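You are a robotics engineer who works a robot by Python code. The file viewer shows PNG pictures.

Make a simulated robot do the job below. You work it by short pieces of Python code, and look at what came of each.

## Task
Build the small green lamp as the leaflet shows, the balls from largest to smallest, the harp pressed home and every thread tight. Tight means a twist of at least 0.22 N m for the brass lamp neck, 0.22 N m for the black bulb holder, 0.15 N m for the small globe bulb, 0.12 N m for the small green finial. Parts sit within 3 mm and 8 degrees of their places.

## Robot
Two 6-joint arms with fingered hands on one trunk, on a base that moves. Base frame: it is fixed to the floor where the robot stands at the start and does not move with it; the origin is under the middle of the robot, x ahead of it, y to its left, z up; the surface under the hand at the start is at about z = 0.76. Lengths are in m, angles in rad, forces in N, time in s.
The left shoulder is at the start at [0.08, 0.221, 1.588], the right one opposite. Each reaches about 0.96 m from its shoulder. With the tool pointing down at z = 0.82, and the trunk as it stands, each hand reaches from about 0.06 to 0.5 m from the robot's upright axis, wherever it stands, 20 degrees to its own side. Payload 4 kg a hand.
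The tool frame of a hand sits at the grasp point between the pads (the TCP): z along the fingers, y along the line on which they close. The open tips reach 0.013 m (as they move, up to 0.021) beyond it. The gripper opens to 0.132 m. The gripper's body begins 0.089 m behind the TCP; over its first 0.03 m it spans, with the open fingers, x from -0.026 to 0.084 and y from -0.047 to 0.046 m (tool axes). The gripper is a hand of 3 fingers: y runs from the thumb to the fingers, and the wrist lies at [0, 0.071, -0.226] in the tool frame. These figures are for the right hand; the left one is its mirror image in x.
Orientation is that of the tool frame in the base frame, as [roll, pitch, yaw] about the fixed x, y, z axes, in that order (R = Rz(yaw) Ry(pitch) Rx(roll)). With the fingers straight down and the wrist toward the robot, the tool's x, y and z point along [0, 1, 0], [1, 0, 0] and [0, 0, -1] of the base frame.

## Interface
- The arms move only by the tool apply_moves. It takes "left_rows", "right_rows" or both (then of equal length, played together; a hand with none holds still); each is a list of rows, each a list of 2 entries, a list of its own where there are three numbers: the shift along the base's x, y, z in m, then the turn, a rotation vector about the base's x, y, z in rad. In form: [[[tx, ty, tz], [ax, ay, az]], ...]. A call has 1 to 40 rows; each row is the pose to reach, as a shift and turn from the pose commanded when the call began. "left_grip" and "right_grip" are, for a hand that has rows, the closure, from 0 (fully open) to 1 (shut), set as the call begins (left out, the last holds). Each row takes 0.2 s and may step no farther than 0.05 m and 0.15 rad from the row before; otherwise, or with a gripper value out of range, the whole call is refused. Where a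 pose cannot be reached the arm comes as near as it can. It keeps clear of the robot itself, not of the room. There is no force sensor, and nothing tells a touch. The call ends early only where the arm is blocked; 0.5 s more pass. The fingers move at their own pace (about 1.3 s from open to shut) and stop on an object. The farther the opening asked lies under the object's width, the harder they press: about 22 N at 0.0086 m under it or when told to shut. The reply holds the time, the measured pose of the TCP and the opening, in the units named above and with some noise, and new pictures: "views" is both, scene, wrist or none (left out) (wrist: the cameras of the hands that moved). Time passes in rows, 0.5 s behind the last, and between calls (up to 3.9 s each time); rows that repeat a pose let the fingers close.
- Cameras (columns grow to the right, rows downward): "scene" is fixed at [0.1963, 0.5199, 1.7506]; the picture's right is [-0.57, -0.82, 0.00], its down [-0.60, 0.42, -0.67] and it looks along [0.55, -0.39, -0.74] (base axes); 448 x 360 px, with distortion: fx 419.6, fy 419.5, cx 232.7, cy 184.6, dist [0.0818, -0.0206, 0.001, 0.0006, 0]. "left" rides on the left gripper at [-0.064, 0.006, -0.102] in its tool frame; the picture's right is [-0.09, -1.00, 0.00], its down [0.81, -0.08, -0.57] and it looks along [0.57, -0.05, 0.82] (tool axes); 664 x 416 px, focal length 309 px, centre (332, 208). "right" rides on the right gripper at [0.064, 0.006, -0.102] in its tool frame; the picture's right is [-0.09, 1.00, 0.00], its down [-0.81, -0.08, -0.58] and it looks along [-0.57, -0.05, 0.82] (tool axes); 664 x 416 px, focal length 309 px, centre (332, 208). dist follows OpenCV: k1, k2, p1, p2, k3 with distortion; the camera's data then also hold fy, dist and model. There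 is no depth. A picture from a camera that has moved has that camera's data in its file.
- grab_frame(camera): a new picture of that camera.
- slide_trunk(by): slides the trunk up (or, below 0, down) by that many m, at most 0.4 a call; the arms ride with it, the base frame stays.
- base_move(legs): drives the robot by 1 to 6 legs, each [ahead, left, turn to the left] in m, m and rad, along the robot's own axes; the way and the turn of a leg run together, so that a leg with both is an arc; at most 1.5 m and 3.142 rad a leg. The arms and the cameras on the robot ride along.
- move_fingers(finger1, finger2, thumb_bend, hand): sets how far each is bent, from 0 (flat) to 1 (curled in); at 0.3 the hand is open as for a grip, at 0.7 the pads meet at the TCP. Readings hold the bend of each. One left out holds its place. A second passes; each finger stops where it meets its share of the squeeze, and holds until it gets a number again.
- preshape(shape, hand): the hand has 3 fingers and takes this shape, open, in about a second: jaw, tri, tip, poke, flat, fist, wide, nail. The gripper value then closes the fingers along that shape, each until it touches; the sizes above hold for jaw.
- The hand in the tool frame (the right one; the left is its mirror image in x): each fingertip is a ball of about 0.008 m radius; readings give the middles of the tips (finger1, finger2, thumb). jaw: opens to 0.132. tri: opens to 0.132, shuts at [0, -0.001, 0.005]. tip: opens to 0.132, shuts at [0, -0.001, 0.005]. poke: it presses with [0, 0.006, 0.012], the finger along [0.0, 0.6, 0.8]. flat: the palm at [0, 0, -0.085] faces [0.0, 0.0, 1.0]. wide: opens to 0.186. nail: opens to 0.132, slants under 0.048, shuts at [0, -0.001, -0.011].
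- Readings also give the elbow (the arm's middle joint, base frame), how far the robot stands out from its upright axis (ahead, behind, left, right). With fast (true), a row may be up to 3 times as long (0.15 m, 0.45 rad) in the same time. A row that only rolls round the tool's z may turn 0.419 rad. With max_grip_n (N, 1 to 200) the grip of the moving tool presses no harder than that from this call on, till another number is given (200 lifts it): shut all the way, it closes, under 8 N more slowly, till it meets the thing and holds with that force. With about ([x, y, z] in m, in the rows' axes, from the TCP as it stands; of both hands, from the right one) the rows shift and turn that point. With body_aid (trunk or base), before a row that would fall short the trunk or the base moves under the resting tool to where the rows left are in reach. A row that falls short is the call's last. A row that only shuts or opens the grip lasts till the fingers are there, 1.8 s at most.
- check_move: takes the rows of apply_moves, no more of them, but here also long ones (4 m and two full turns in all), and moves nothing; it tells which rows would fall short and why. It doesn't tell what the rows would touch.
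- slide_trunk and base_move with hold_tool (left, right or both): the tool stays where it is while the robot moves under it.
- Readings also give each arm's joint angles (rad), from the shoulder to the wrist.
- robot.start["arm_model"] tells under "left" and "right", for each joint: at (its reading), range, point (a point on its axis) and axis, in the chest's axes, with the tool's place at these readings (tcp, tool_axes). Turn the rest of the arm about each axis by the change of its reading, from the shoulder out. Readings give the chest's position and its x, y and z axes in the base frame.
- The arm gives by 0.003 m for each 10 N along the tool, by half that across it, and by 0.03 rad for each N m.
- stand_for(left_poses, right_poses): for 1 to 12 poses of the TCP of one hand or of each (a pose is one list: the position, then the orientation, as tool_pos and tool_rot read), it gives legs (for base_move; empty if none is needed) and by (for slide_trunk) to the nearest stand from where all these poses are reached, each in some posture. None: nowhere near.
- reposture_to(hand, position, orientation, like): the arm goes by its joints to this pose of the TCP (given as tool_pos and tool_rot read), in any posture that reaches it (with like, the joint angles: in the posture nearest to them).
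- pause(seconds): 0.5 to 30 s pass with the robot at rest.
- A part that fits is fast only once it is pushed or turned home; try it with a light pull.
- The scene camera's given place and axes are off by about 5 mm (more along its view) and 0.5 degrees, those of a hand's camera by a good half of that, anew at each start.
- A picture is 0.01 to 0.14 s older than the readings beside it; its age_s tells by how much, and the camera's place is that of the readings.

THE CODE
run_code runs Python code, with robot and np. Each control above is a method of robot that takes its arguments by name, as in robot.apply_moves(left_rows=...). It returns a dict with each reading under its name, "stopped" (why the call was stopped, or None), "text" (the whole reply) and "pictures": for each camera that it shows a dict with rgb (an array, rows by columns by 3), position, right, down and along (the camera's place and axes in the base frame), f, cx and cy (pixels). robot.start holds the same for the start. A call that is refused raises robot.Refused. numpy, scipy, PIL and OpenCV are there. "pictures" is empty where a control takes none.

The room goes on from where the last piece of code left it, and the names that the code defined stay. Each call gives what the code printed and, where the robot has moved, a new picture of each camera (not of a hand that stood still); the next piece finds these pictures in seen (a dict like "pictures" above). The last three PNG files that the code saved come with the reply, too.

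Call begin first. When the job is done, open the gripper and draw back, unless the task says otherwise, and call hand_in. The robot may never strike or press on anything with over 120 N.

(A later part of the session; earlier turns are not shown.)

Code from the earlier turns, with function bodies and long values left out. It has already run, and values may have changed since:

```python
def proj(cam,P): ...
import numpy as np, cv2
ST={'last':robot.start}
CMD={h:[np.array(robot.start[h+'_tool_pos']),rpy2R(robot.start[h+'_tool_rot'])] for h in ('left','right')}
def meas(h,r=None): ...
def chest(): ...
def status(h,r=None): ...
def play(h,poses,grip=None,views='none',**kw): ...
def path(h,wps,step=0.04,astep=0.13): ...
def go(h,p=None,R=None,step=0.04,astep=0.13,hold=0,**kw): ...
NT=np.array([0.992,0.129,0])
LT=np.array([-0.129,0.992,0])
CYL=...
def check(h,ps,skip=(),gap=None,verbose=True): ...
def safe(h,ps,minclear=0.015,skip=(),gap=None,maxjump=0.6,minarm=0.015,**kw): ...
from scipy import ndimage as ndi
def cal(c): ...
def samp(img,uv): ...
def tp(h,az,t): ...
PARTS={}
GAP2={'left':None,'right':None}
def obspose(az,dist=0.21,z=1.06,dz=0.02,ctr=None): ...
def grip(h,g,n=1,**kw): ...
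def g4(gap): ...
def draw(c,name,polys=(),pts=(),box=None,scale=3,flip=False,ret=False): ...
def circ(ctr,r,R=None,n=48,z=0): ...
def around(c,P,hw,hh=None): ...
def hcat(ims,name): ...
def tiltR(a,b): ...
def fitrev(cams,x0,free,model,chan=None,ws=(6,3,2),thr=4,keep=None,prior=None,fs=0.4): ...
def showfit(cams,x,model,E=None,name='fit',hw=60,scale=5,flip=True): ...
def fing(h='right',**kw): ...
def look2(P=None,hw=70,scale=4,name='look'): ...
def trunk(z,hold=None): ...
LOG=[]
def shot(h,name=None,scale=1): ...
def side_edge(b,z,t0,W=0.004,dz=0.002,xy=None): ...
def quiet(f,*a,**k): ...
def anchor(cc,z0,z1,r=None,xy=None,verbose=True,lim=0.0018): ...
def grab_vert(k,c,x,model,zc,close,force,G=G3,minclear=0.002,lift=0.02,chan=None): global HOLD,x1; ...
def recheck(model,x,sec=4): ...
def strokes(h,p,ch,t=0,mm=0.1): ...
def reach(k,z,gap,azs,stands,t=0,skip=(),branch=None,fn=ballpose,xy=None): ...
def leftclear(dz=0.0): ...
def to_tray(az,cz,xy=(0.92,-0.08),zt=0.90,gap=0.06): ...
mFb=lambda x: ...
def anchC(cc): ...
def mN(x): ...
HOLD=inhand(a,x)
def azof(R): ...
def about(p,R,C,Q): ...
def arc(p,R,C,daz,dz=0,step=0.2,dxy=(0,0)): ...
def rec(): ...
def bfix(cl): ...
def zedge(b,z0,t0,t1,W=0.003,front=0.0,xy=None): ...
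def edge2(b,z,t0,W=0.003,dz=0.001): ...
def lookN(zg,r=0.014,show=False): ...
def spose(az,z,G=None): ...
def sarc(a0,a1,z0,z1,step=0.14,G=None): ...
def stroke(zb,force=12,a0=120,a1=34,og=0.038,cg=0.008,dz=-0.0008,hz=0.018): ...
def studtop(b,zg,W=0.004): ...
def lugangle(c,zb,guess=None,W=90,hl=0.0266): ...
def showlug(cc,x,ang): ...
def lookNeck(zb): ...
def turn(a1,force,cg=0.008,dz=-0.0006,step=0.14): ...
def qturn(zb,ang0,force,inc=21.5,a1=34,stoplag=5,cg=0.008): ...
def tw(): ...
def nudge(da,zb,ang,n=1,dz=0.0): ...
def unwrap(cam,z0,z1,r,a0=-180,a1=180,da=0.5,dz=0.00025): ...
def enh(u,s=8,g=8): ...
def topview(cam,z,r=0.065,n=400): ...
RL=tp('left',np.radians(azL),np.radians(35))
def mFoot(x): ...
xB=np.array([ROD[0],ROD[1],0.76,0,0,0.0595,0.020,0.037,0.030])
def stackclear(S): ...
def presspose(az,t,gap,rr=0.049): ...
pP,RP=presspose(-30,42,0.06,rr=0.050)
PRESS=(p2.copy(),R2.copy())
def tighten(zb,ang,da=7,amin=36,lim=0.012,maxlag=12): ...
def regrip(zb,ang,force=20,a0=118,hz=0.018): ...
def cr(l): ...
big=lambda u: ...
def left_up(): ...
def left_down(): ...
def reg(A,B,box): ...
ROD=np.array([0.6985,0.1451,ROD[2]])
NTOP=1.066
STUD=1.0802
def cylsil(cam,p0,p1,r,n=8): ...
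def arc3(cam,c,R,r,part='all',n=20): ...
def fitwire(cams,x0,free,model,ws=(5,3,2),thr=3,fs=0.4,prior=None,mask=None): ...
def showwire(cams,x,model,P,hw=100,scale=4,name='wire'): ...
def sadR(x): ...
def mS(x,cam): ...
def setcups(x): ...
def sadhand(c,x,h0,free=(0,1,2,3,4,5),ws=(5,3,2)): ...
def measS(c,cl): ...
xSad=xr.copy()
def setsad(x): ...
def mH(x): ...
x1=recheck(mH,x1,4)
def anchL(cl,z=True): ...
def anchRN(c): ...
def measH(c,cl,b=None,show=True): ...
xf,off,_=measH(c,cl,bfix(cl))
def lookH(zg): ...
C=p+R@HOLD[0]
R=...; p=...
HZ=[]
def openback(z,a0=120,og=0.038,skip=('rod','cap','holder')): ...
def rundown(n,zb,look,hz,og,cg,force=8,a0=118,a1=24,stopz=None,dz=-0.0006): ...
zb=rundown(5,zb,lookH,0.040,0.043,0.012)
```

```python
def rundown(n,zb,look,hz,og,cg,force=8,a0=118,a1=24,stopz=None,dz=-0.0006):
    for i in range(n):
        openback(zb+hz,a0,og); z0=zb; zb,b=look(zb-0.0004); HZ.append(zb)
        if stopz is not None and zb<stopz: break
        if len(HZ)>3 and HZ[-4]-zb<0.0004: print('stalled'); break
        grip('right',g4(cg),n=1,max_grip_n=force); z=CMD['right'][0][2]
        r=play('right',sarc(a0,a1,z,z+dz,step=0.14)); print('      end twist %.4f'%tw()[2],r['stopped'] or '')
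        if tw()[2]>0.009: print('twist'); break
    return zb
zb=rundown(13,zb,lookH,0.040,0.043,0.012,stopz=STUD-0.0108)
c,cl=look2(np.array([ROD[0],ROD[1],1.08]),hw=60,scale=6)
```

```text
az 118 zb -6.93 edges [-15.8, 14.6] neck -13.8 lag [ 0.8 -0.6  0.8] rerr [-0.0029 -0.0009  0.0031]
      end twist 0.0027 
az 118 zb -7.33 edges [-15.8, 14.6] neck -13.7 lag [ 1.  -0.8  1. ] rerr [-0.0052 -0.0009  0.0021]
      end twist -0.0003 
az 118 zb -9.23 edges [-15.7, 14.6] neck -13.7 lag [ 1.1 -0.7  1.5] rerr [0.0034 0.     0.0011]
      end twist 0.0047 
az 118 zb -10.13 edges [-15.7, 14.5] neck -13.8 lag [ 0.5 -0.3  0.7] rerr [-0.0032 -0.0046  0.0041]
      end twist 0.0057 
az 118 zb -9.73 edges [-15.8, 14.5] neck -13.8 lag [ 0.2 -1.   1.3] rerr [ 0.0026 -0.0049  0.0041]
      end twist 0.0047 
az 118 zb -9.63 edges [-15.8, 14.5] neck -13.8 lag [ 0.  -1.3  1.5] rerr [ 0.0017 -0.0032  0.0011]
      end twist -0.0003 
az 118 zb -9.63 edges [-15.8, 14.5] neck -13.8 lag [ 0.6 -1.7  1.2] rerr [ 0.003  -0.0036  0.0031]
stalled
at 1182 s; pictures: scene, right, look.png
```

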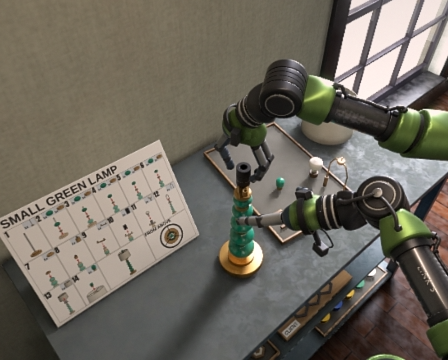

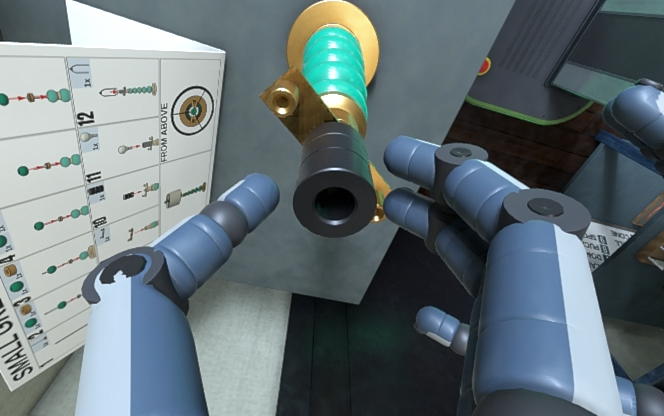

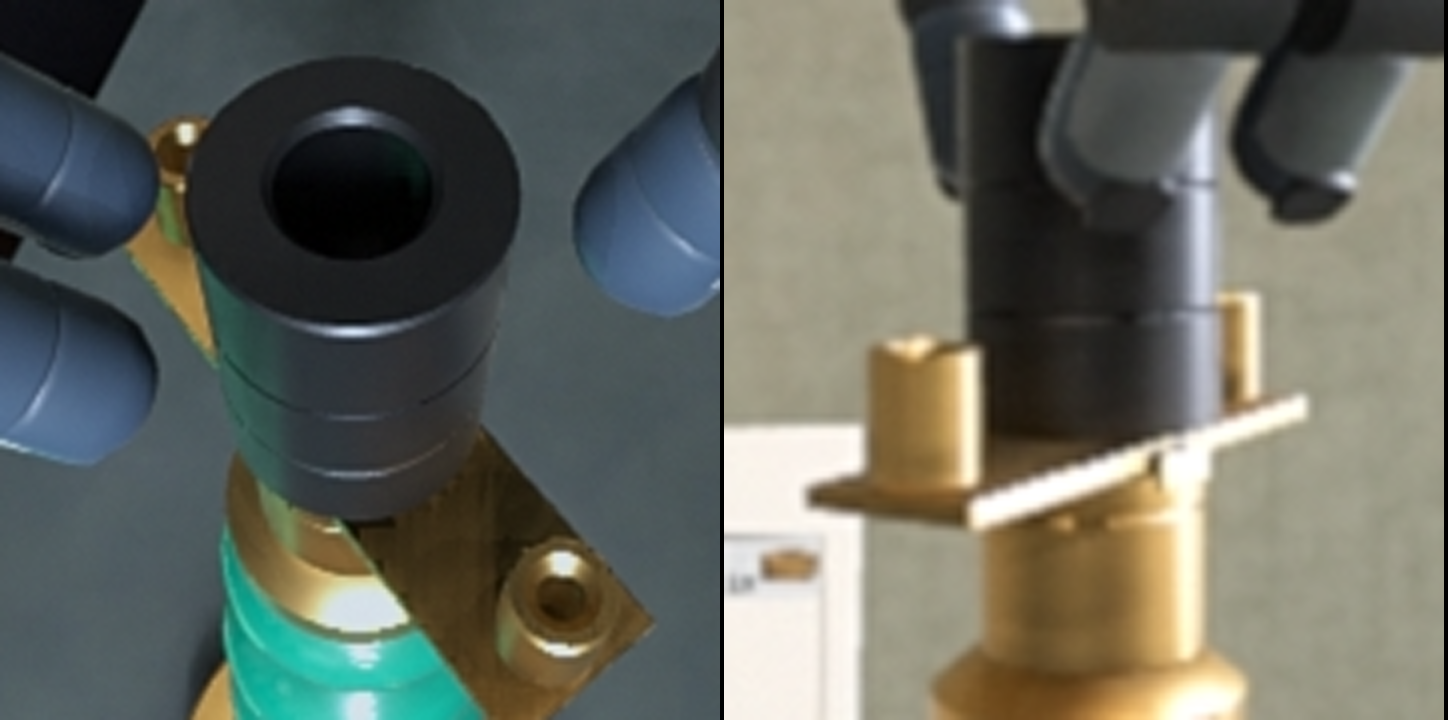

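```python
def groove(b,zg,W=0.003,r=0.016,t0=0.002,t1=0.013):
    xy=ROD[:2]; v=xy-b['position'][:2]; v/=np.linalg.norm(v); s=np.array([v[1],-v[0]]); zz=np.arange(zg-W,zg+W,0.00005); ts=np.linspace(t0,t1,30)
    P=np.array([[*(xy+s*t-v*np.sqrt(r*r-t*t)),z] for z in zz for t in ts]); pf=samp(b['rgb'].astype(float).mean(2),proj(b,P)).reshape(len(zz),-1).mean(1)
    d=np.clip(np.median(pf)-pf,0,None); i=d.argmax(); m=(np.abs(zz-zz[i])<0.0011); return float((d*zz)[m].sum()/d[m].sum())
Ls=[l for l in LOG if l['hand']=='left'][-13:]
zg=STUD+0.0105; G=[]
for l in Ls: zg=groove(bfix(l),zg-0.0003); G.append(zg)
print(np.round((np.array(G)-STUD)*1000,2))
```

```text
[10.23 10.13  9.55  9.33  8.88  8.4   8.2   7.93  7.51  7.08  6.69  6.17  6.19]
at 1182 s; pictures: none, as the robot has not moved
```

```python
def lookH(zg):
    cl=shot('left'); b=bfix(cl); z=groove(b,zg+0.0151)-0.0151; nk=round(float(side_edge(b,1.05,-0.014,W=0.003))*1000,1)
    print('az %.0f zb %.2f'%(azof(CMD['right'][1]),(z-STUD)*1000),'neck',nk); return z,b
zb=G[-1]-0.0151; HZ=[]
zb=rundown(10,zb+0.0004,lookH,0.040,0.043,0.012,stopz=STUD-0.0116,force=7)
c,cl=look2(np.array([ROD[0],ROD[1],1.075]),hw=50,scale=7)
```

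```text
az 118 zb -8.87 neck -13.8
      end twist 0.0037 
az 118 zb -9.03 neck -13.7
      end twist 0.0047 
az 118 zb -9.59 neck -13.9
      end twist 0.0027 
az 118 zb -9.75 neck -13.8
      end twist 0.0037 
az 118 zb -10.32 neck -13.9
      end twist 0.0107 
twist
at 1219 s; pictures: scene, right, look.png
```

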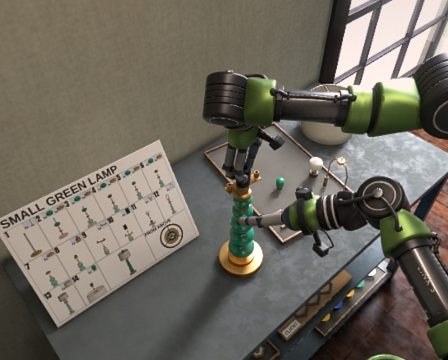

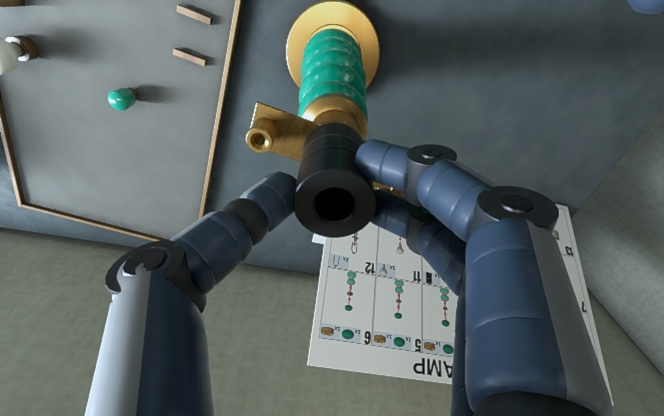

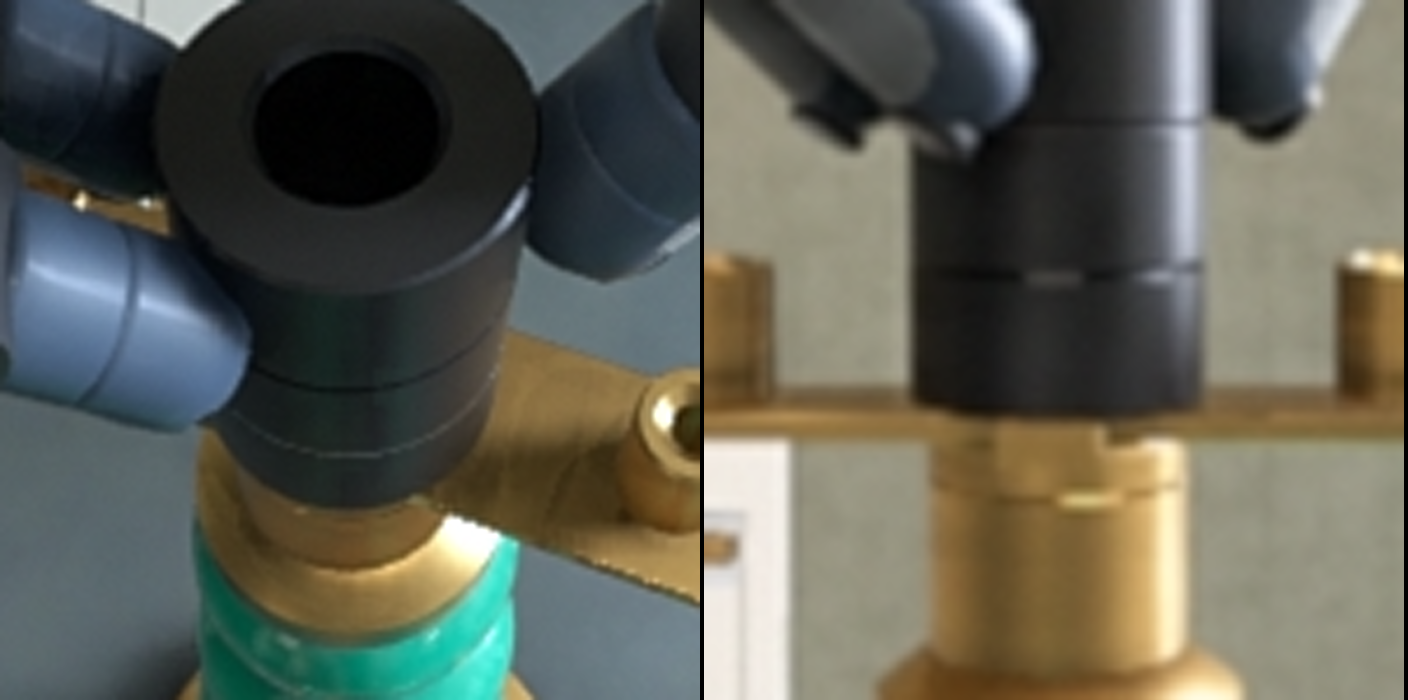

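```python
openback(zb+0.040,118,0.043); zb,b=lookH(zb-0.0002)
def sadyaw(c,guess,W=12):
    cc=cal(c); best=None
    for g in np.arange(guess-W,guess+W+1,6):
        x=xSad.copy(); x[:3]=[ROD[0],ROD[1],NTOP]; x[3]=np.radians(g)
        try: x,e=fitwire([cc],x,[0,1,3],mS2,ws=(6,3,2),mask=notocc)
        except Exception as ex: continue
        if best is None or e<best[1]: best=(x,e)
    return best[0],best[1],cc
def mS2(x,cam):
    L=mS(x,cam)[:10]; return [l for l in L]
def notocc(cam,uv):
    "only where the picture is brassy nearby"
    im=cam['rgb'].astype(float); m=ndi.maximum_filter(((im[...,0]-im[...,2])>35).astype(float),5); return samp(m,uv)>0.5
c=shot('right'); x,e,cc=sadyaw(c,91); print(np.degrees(x[3]),(x[:2]-ROD[:2])*1000,e); xSad[3]=x[3]; setsad(xSad); showwire([cc],x,mS2,x[:3],hw=110,scale=4)
grip('left',g4(0.06),n=1); fing('left',finger2=0.30); GAP2['left']=0.13
u=np.array([np.cos(np.radians(-30)),np.sin(np.radians(-30)),0])
ps=path('left',[(np.array([ROD[0],ROD[1],0.92])-u*0.105,RL,0.035),(pP+[0,0,0.025]-u*0.03,PRESS[1],0.025),(PRESS[0]+[0,0,0.014]-u*0.004,PRESS[1],0.01)])
safe('left',ps,gap=0.06,minclear=0.002,skip=('lbase','stack','stack3','stack4','rod','cap')); go('left',hold=1); status('left')
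cl=shot('left'); b=cal(cl); xB2,e,_=fitrev([b],xB,[0,1],mFoot,None,ws=(6,3,2)); print(xB2[:2]-ROD[:2],e); showfit([b],xB2,mFoot,hw=200,scale=2)
```

```text
az 118 zb -13.14 neck -13.8
88.74909098512322 [ 0.0349 -0.1668] 0.3106284784108316
{'finger2': 0.3} [[-0.0124, 0.0384, 0.0046], [0.0122, 0.0615, 0.0065], [-0.0001, -0.0388, 0.0032]] [0.52, 0.37, 0.51] 0.0629 None
chk left n=15 ikerr 0.0000 margin 0.56 jump 0.26 clear 0.027 ('f1nailtip', 'table', 14) arms 0.056 ('fore', 'other-fore', 0) qend [-0.01  0.14  0.78 -1.38 -0.17 -0.62]
left t 1230.9 pos [0.671  0.1657 0.807 ] err [-0.9 -0.4  0.3] rerr [-0.    -0.004 -0.002] gap 0.0629 q [-0.016, 0.112, 0.0, 0.82, -1.321, -0.176, -0.679] stop None
[-0.0007 -0.0005] 0.745587739605611
at 1231 s; pictures: scene, right, left, wire.png, fit.png
```

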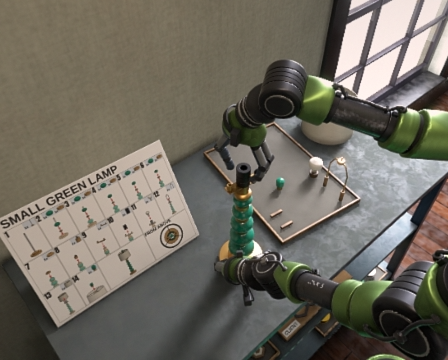

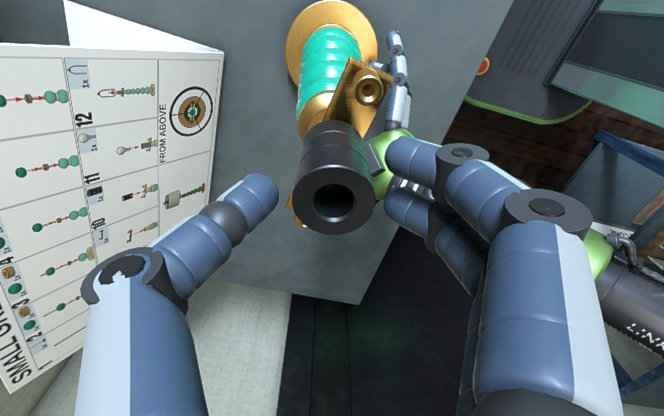

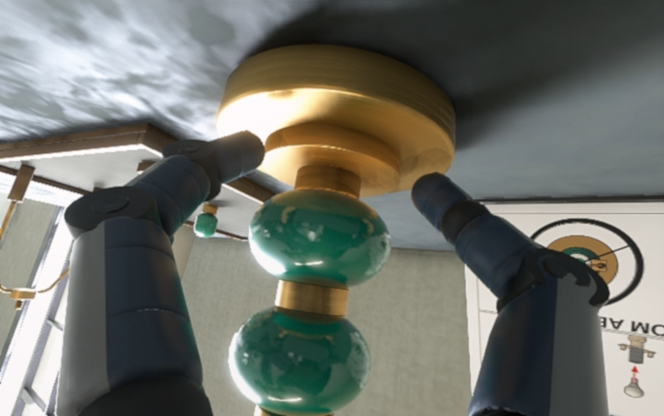

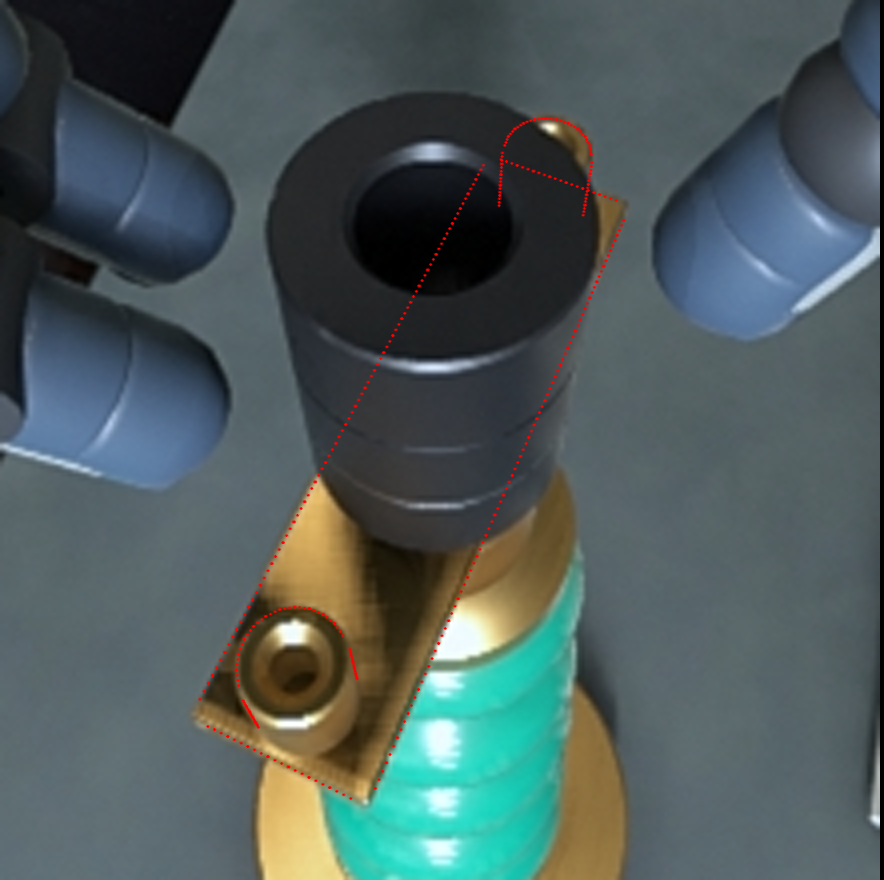

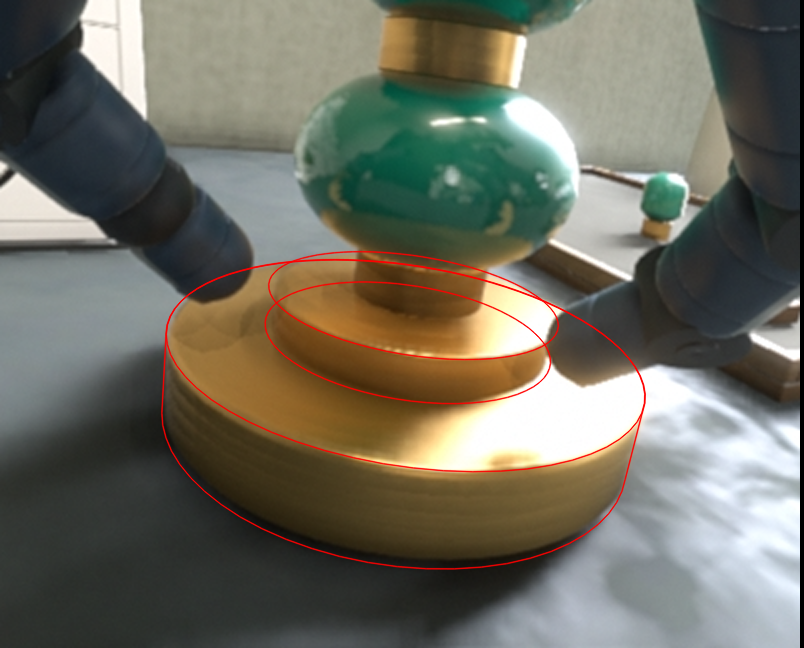

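```python
zb=STUD-0.0107
go('left',PRESS[0]+[0,0,0.006],step=0.004); go('left',PRESS[0]+[0,0,-0.001],step=0.002,hold=1); status('left')
def nudge2(da,n,yaw,lim,k=4,T=None,amin=20):
    T=[] if T is None else T
    for i in range(n):
        a=azof(CMD['right'][1]); z=CMD['right'][0][2]
        if a-da<amin: break
        play('right',sarc(a,a-da,z,z,step=0.05)); e=tw(); T.append(e[2])
        c=shot('right'); x,er,cc=sadyaw(c,yaw,W=0); yaw=np.degrees(x[3]); ft=np.array(ST['last']['right_fingertips'])
        print('   az %.0f twist %.4f saddle %.1f (e%.2f) fingers %.1f %.1f %.1f'%(a-da,e[2],yaw,er,*(ft[:,1]*1000)),'lag',np.round((meas('right')[0]-CMD['right'][0])*1000,1))
        if len(T)>=k and np.mean(T[-k:])>lim: break
    return T,yaw
openback(zb+0.040,116,0.043); grip('right',g4(0.012),n=1,max_grip_n=24)
T,yaw=nudge2(5,12,88.7,0.0150); status('left')
```

```text
left t 1233.4 pos [0.6761 0.166  0.7971] err [0.8 1.9 5.4] rerr [-0.006 -0.008 -0.001] gap 0.0634 q [-0.016, 0.187, 0.0, 0.663, -1.794, -0.168, -0.194] stop None
   az 111 twist 0.0083 saddle 89.1 (e0.21) fingers 20.2 18.8 -20.2 lag [-1.3 -1.  -0.6]
   az 106 twist 0.0155 saddle 88.3 (e0.22) fingers 20.2 18.8 -20.2 lag [-1.1 -1.2 -0.6]
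   az 101 twist 0.0128 saddle 88.2 (e0.20) fingers 20.2 18.8 -20.2 lag [ 0.8 -0.5 -0.7]
   az 96 twist 0.0171 saddle 87.7 (e0.13) fingers 20.2 18.8 -20.2 lag [ 0.7 -0.6 -0.6]
   az 91 twist 0.0153 saddle 87.8 (e0.18) fingers 18.8 18.6 -19.4 lag [ 0.5 -0.6 -0.5]
left t 1241.5 pos [0.6772 0.1665 0.7962] err [1.9 2.4 4.5] rerr [-0.007 -0.005 -0.005] gap 0.0636 q [-0.012, 0.185, 0.0, 0.667, -1.794, -0.162, -0.199] stop None
at 1241 s; pictures: scene, right, left
```

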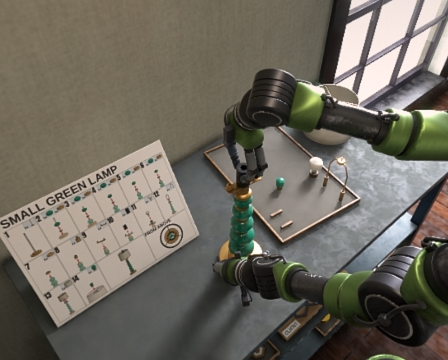

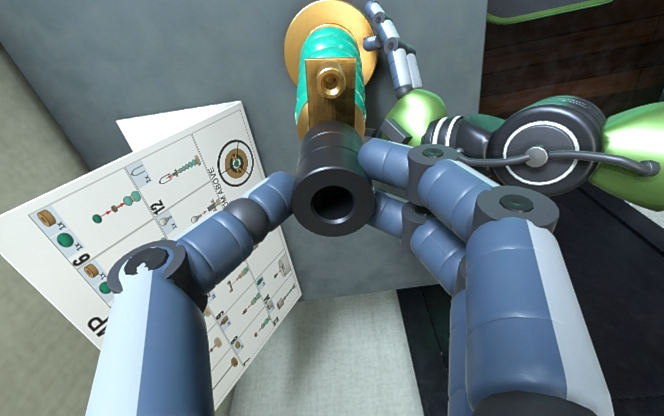

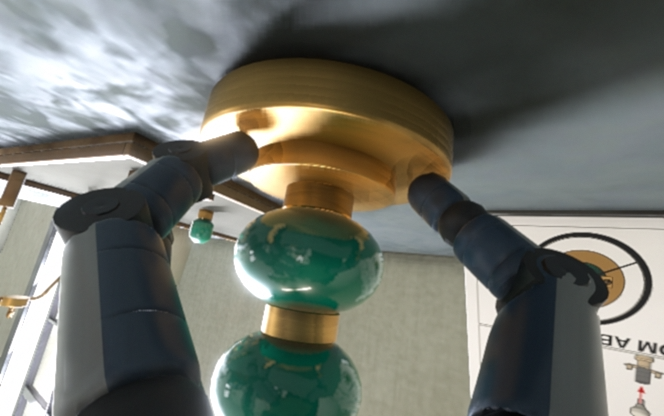

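```python
TH=T[:]
openback(zb+0.040,116,0.043); T0=[]
for i in range(8):
    a=azof(CMD['right'][1]); z=CMD['right'][0][2]; play('right',sarc(a,a-5,z,z,step=0.05)); T0.append(tw()[2])
print(np.round(T0,4),np.mean(T0),'net N m',(np.mean(TH[-4:])-np.mean(T0))/0.03)
c=shot('right'); x,er,cc=sadyaw(c,88,W=0); print(np.degrees(x[3]),(x[:2]-ROD[:2])*1000)
```

```text
[ 0.0043  0.0035  0.0048  0.0041  0.0073  0.0036 -0.0001  0.0011] 0.0035849876305487785 net N m 0.38692381063673614
87.95220366715621 [ 0.2473 -0.8599]
at 1252 s; pictures: scene, right
```

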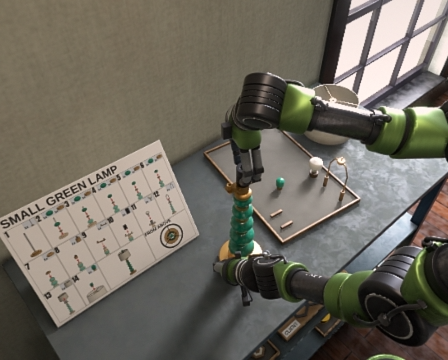

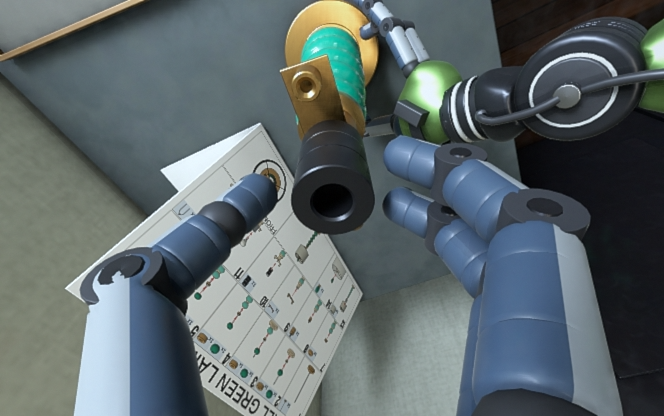

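```python
xSad[3]=np.radians(88.0); setsad(xSad); HTOP=zb+0.0483; CYL['holder']=[ROD[0],ROD[1],0.016,HTOP]
safe('right',path('right',[(CMD['right'][0]+[0,0,0.05],None,0.015)]),gap=0.043,minclear=0.001,skip=('holder',))
OBS=list(obspose(-8,0.225,1.115)); left_up(); grip('left',0.0,n=1); GAP2['left']=None; status('left')
cl=shot('left'); b=anchor(cal(cl),1.046,1.056,r=0.014,lim=0.003)
print('holder top',zedge(b,HTOP,-0.01,0.01,W=0.004,front=-0.016),'groove',groove(b,zb+0.0151),'cap bottom',zedge(b,1.0293,-0.016,-0.010,W=0.003,front=0.02))
draw(b,'side',box=around(b,np.array([ROD[0],ROD[1],1.08]),75),scale=7,flip=True)
cs_=chest()[0]; S1=[(round(float(cs_@NT),3),round(float(cs_@LT),3),0.01,z) for z in (1.33,1.38,1.43,1.47)]
reach('bulb',0.8206,0.056,(0,15,30,40,50,60,70,90),S1,branch=-1)
```

```text
chk right n=4 ikerr 0.0000 margin 0.48 jump 0.03 clear 0.031 ('f2nailtip', 'cupL', 0) arms 0.136 ('fore', 'other-upper', 0) qend [-0.71  0.66  1.22 -0.61 -1.53 -2.13]
left t 1258.6 pos [0.5923 0.161  1.1215] err [-1.7  0.5  3.1] rerr [ 0.002  0.001 -0.001] gap 0.1303 q [-0.302, -0.412, 0.0, 2.192, -0.866, -1.045, -1.145] stop None
  anchor left shift 2.35 width 27.30
holder top 1.1168999999999998 groove 1.0821882178881863 cap bottom 1.0295999999999998
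bulb az 0 clear -4.5 ('cam', 'harpC') [(np.float64(0.49), (0.124, -0.093, 0.01, 1.43), array([-0.1,  0.7,  0.6, -0.7, -1.5, -1.3]))]
bulb az 15 clear -2.4 ('cam', 'harpC') [(np.float64(0.59), (0.124, -0.093, 0.01, 1.43), array([-0.1,  0.6,  0.8, -0.7, -1.4, -1.5]))]
bulb az 30 clear 9.5 ('cam', 'harpC') [(np.float64(0.72), (0.124, -0.093, 0.01, 1.43), array([-0.1,  0.5,  0.9, -0.7, -1.3, -1.7]))]
bulb az 40 clear 9.3 ('f1prox', 'harpA') [(np.float64(0.82), (0.124, -0.093, 0.01, 1.43), array([-0.1,  0.5,  1. , -0.7, -1.2, -1.9]))]
bulb az 50 clear 1.3 ('f1j1', 'harpA') [(np.float64(0.91), (0.124, -0.093, 0.01, 1.43), array([-0. ,  0.5,  1.1, -0.6, -1.1, -2.1]))]
bulb az 60 clear -6.8 ('f1j1', 'harpA') [(np.float64(0.8), (0.124, -0.093, 0.01, 1.47), array([-0. ,  0.5,  0.9, -0.6, -0.9, -2.2]))]
bulb az 70 clear -13.0 ('f1j1', 'harpA') [(np.float64(0.56), (0.124, -0.093, 0.01, 1.47), array([-0. ,  0.4,  1. , -0.4, -0.8, -2.4]))]
bulb az 90 clear -7.4 ('f2j1', 'harpA') []
at 1259 s; pictures: scene, right, left, side.png
```

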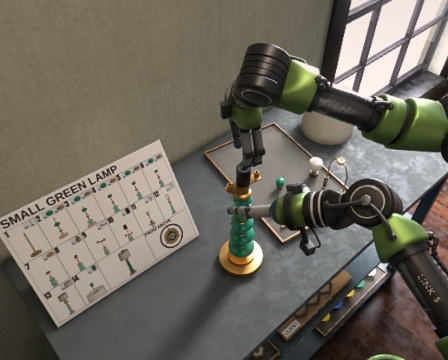

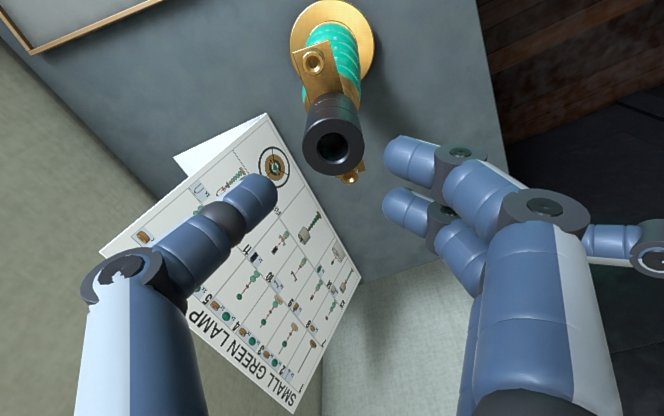

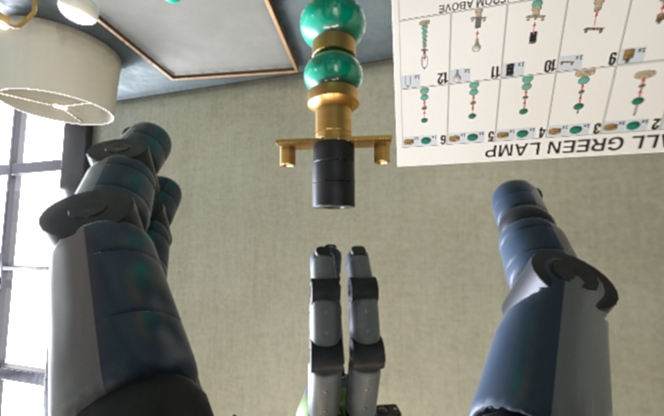

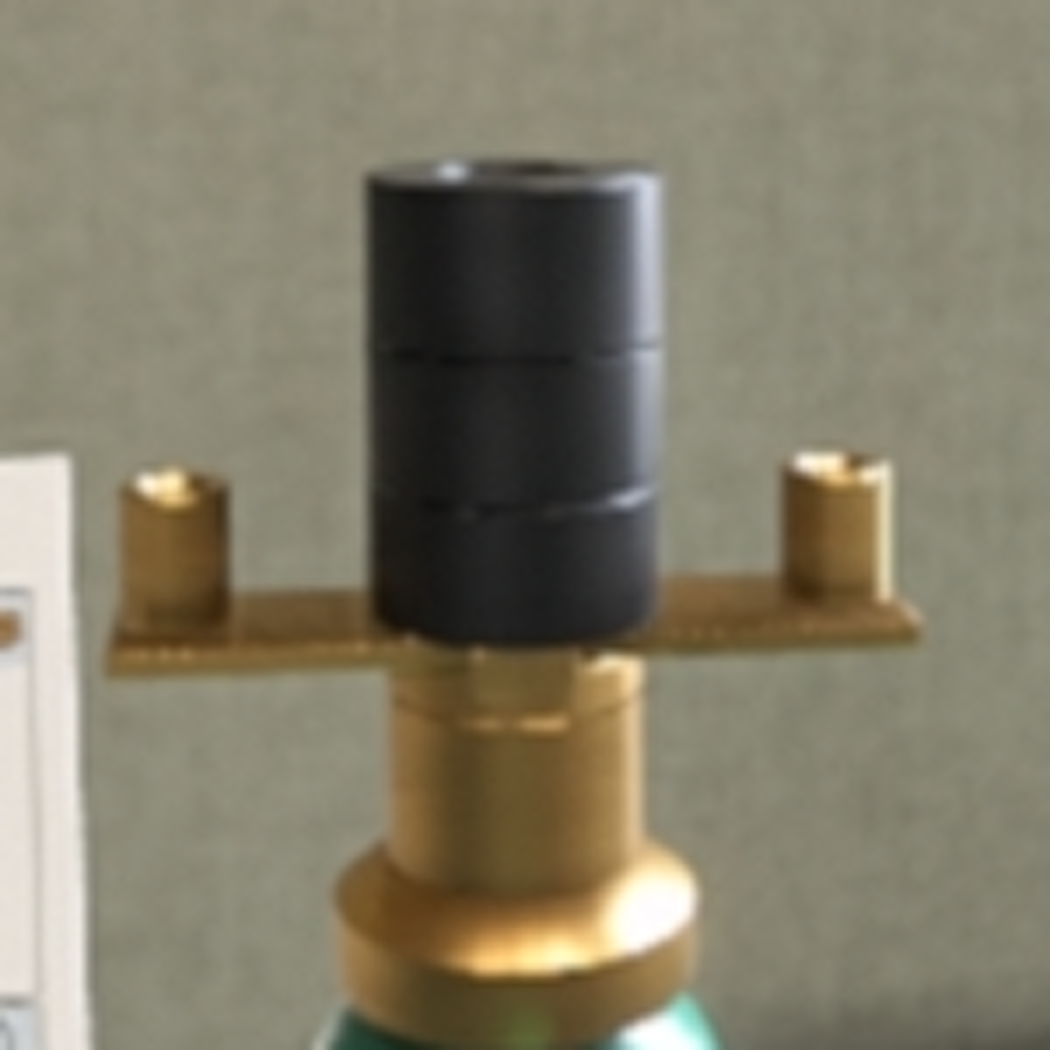

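```python
ROD=np.array([0.6986,0.1443,ROD[2]]); HTOP=1.1170; CYL['holder'][3]=HTOP
grip('right',g4(0.062),n=1,max_grip_n=8)
R=tp('right',np.radians(35),0)
safe('right',path('right',[((0.76,0.03,1.16),tp('right',np.radians(65),0),0.035),((0.82,-0.18,1.12),tp('right',np.radians(45),0),0.035)]),gap=0.062,minclear=0.01)
print(leftclear(-0.156)); trunk(1.43); VB=[]
bx,by=PARTS['bulb'][:2]
for P in ((bx+0.03,by+0.025,0.905),(bx,by,0.885)):
    safe('right',path('right',[(P,R,0.025)]),gap=0.062,minclear=0.008); go('right',hold=1); status('right'); VB.append(shot('right'))
hcat([draw(cal(v),None,box=around(cal(v),np.array([bx,by,0.81]),100),scale=4,flip=True,ret=True) for v in VB],'bulb')
```

```text
chk right n=11 ikerr 0.0000 margin 0.44 jump 0.05 clear 0.026 ('f2nailtip', 'holder', 0) arms 0.060 ('fore', 'other-fore', 0) qend [-0.15  0.51  1.37 -0.6  -1.51 -2.15]
(0.08459230410757256, 'thnailtip', 'stack')
trunk [0.1354, -0.0773, 1.4299] None
chk right n=3 ikerr 0.0000 margin 0.53 jump 0.13 clear 0.049 ('f1nailtip', 'bulb', 2) arms 0.216 ('upper', 'other-fore', 0) qend [-0.1   0.6   1.04 -0.65 -1.39 -1.91]
right t 1267.5 pos [ 0.8498 -0.2097  0.9049] err [-3.  -3.1 -0.1] rerr [-0.004 -0.001  0.004] gap 0.0612 q [-0.099, 0.579, 0.0, 1.084, -0.654, -1.401, -1.922] stop None
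chk right n=2 ikerr 0.0000 margin 0.61 jump 0.06 clear 0.017 ('f1tip', 'harpA', 1) arms 0.227 ('upper', 'other-fore', 0) qend [-0.07  0.49  1.17 -0.64 -1.39 -1.95]
right t 1269.0 pos [ 0.82   -0.2327  0.8837] err [-2.8 -1.1 -1.3] rerr [-0.002 -0.004 -0.004] gap 0.0612 q [-0.068, 0.468, 0.0, 1.204, -0.649, -1.396, -1.946] stop None
at 1269 s; pictures: scene, right, left, bulb.png
```

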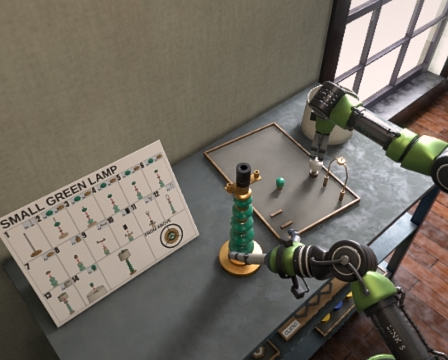

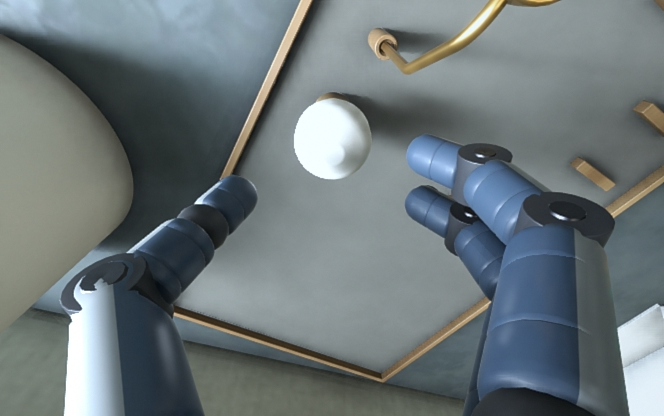

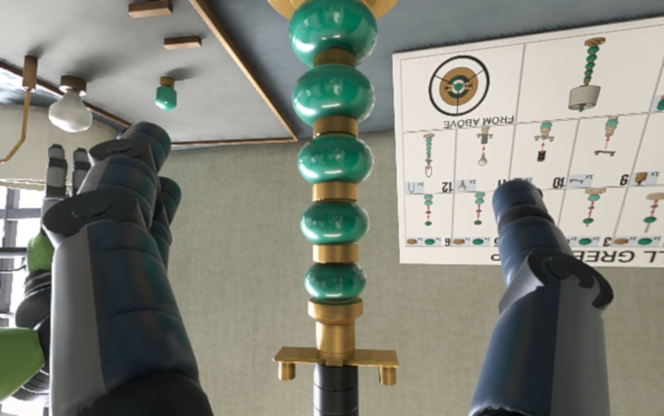

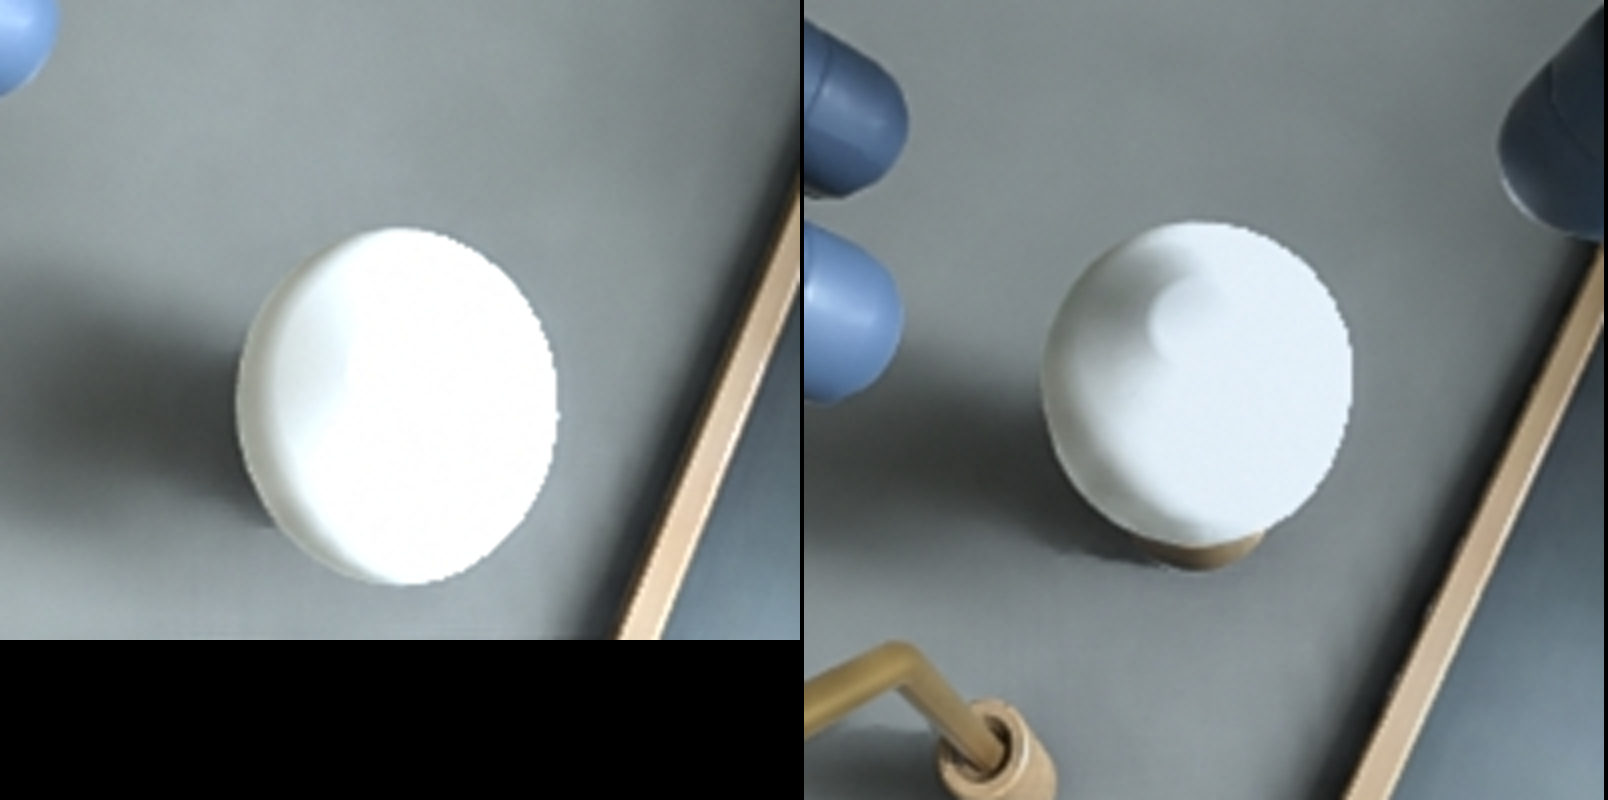

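```python
cl=shot('left'); b=cal(cl)
def mBu(x): # x,y,z of the belt's middle, tilt, R, half belt, ...
    R_,hb,r1,h1,r2,h2=x[5:11]; return x[:3],tiltR(x[3],x[4]),[([(r2,-h2),(R_,-hb),(R_,hb),(r1,h1)],True)]
xBu=np.array([bx,by,0.822,0,0,0.0228,0.006,0.008,0.022,0.011,0.024])
old=[l for l in LOG if l['hand']=='right' and abs(l['cmd'][0][2]-0.812)<0.002 and abs(azof(l['cmd'][1])-80)<2]
ims=[draw(b,None,pts=[],box=around(b,np.array([bx,by,0.81]),50),scale=8,flip=True,ret=True)]
o=cal(old[-1]); ims.append(draw(o,None,box=(500,0,664,170),scale=4.7,flip=True,ret=True)); hcat(ims,'bulb')
```

```text
at 1269 s; pictures: bulb.png
```

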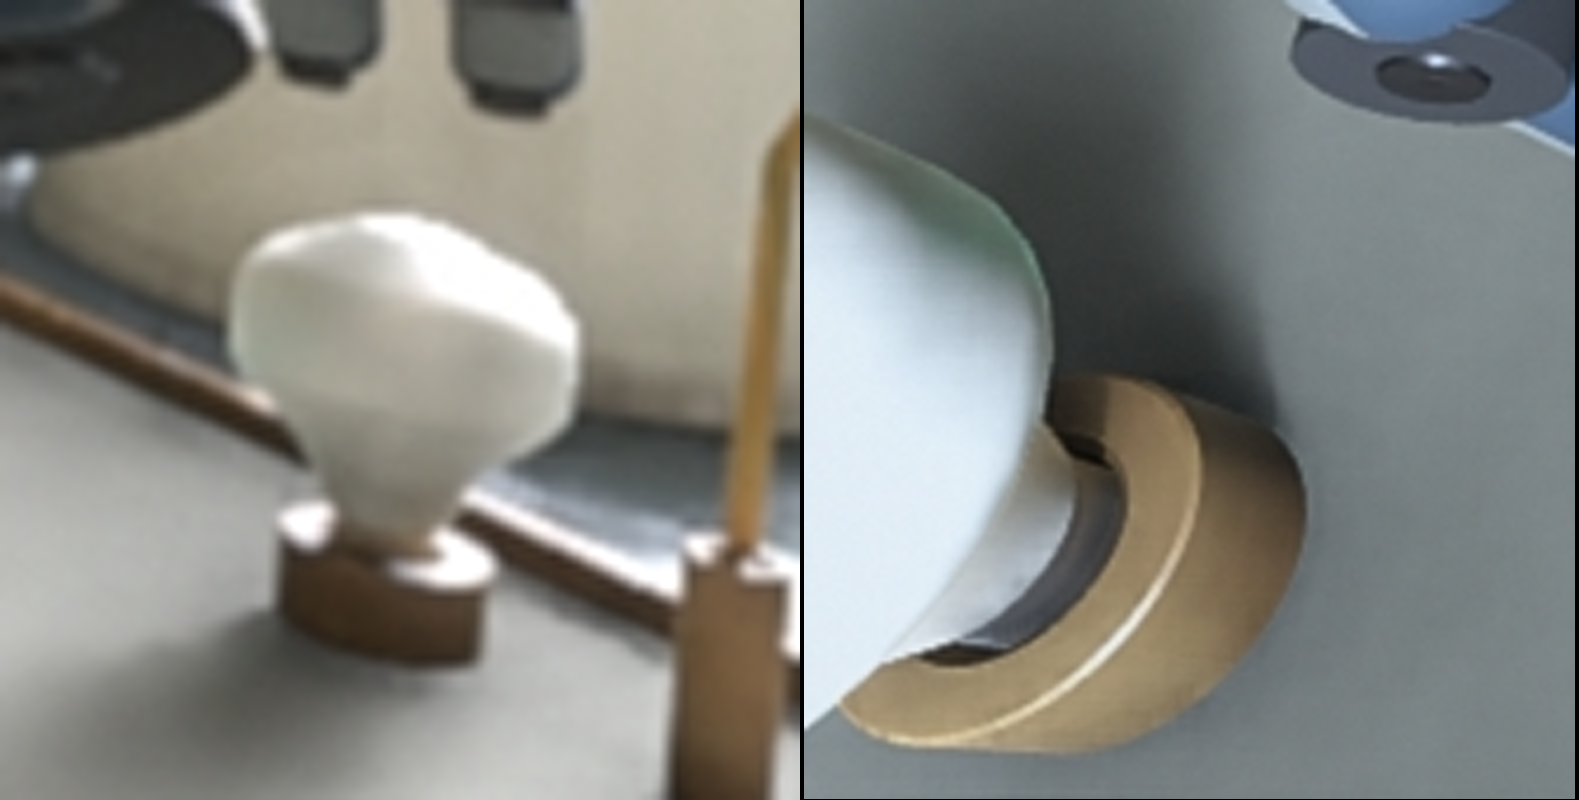

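```python
def mBu(x):
    R_,hb,r1,h1,r2,h2=x[5:11]; return x[:3],tiltR(x[3],x[4]),[([(r2,-h2),(R_-0.0008,-hb-0.001),(R_,-hb+0.001),(R_,hb-0.001),(R_-0.0008,hb+0.001),(r1,h1)],True)]
xBu=np.array([bx,by,0.822,0,0,0.0225,0.008,0.007,0.021,0.009,0.032])
cams=[cal(v) for v in VB]+[b,o]
for i in range(2):
    xBu,e,_=fitrev(cams,xBu,[0,1,2,5,6,8,10],mBu,None,ws=(5,3,2)); print(np.round(xBu,4),e)
hcat([draw(c_,None,polys=[np.concatenate([circ(xBu[:3]+[0,0,z],r) for r,z in mBu(xBu)[2][0][0]])],box=around(c_,xBu[:3]+[0,0,-0.005],hw),scale=300/hw,flip=True,ret=True) for c_,hw in zip(cams[1:],(60,40,130))],'bulb')
```

```text
[ 0.8223 -0.2311  0.8172  0.      0.      0.0222  0.0065  0.007   0.0221  0.009   0.0288] 0.4103999191849539
[ 0.8224 -0.2311  0.8172  0.      0.      0.0222  0.0065  0.007   0.0221  0.009   0.0288] 0.41331877752123525
at 1269 s; pictures: bulb.png
```

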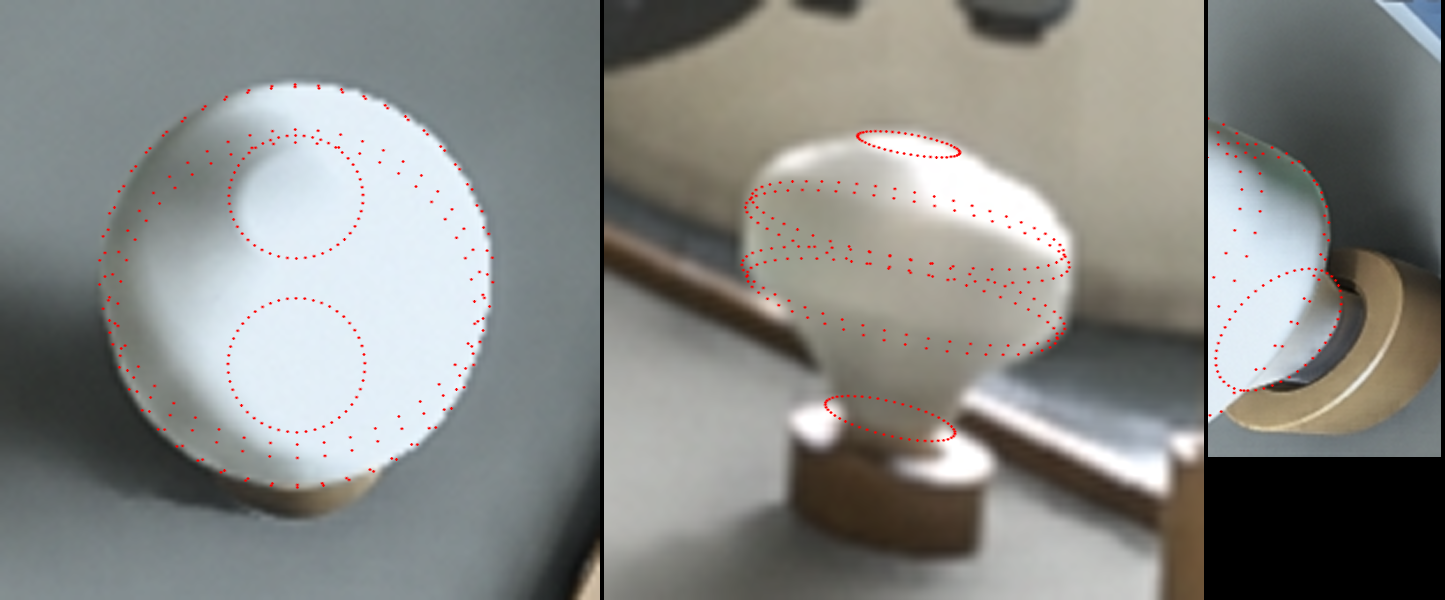

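```python
PARTS['bulb']=[xBu[0],xBu[1],0.0225,0.840]
grip('right',g4(0.056),n=1,max_grip_n=8)
safe('right',path('right',[((bx+0.002,by+0.001,0.855),None,0.012)]),gap=0.056,minclear=0.005); go('right',hold=1)
c=shot('right'); xBu,e,_=fitrev([cal(c)],xBu,[0,1],mBu,None,ws=(5,3,2))
grab_vert('bulb',c,xBu,mBu,0.8168,0.028,8,G=np.array([0.0003,0.0009,0.005]),minclear=0.003,lift=0.007)
x1=recheck(mBu,x1,6)
```

```text
chk right n=3 ikerr 0.0000 margin 0.64 jump 0.07 clear 0.009 ('f1tip', 'bulb', 2) arms 0.230 ('upper', 'other-fore', 2) qend [-0.07  0.5   1.06 -0.66 -1.31 -1.88]
chk right n=3 ikerr 0.0000 margin 0.72 jump 0.06 clear 0.016 ('f1j1', 'harpA', 0) arms 0.230 ('upper', 'other-fore', 2) qend [-0.07  0.52  0.97 -0.67 -1.25 -1.83]
corr [-0.4235 -0.188  -1.1167] 0.20441568547875022
chk right n=3 ikerr 0.0000 margin 0.76 jump 0.05 clear 0.012 ('cam', 'harpW0', 2) arms 0.230 ('upper', 'other-fore', 2) qend [-0.07  0.52  0.93 -0.68 -1.23 -1.81]
right t 1273.9 pos [ 0.8238 -0.2319  0.8224] err [-1.3 -2.  -0.3] rerr [-0.002 -0.004 -0.004] gap 0.0559 q [-0.07, 0.503, 0.0, 0.97, -0.681, -1.241, -1.817] stop None
before closing [0.0001 0.0013 0.0047]
[[0.0119, 0.0262, 0.0047], [-0.0116, 0.0277, 0.0039], [0.0001, -0.0267, 0.003]] 0.0386
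right t 1275.9 pos [ 0.8238 -0.2306  0.8278] err [-1.3 -0.7 -1.9] rerr [-0.002 -0.004 -0.004] gap 0.0376 q [-0.07, 0.499, 0.0, 0.995, -0.677, -1.257, -1.831] stop None
[ 0.8235 -0.2305  0.8236  0.0363 -0.1841] 0.25607169944645136 hold [0.     0.0013 0.0045]
after pause: shift mm [ 0.0241 -0.0024 -0.0584] tilt [ 0.0344 -0.1774] 0.0376
at 1282 s; pictures: scene, right, fit.png
```

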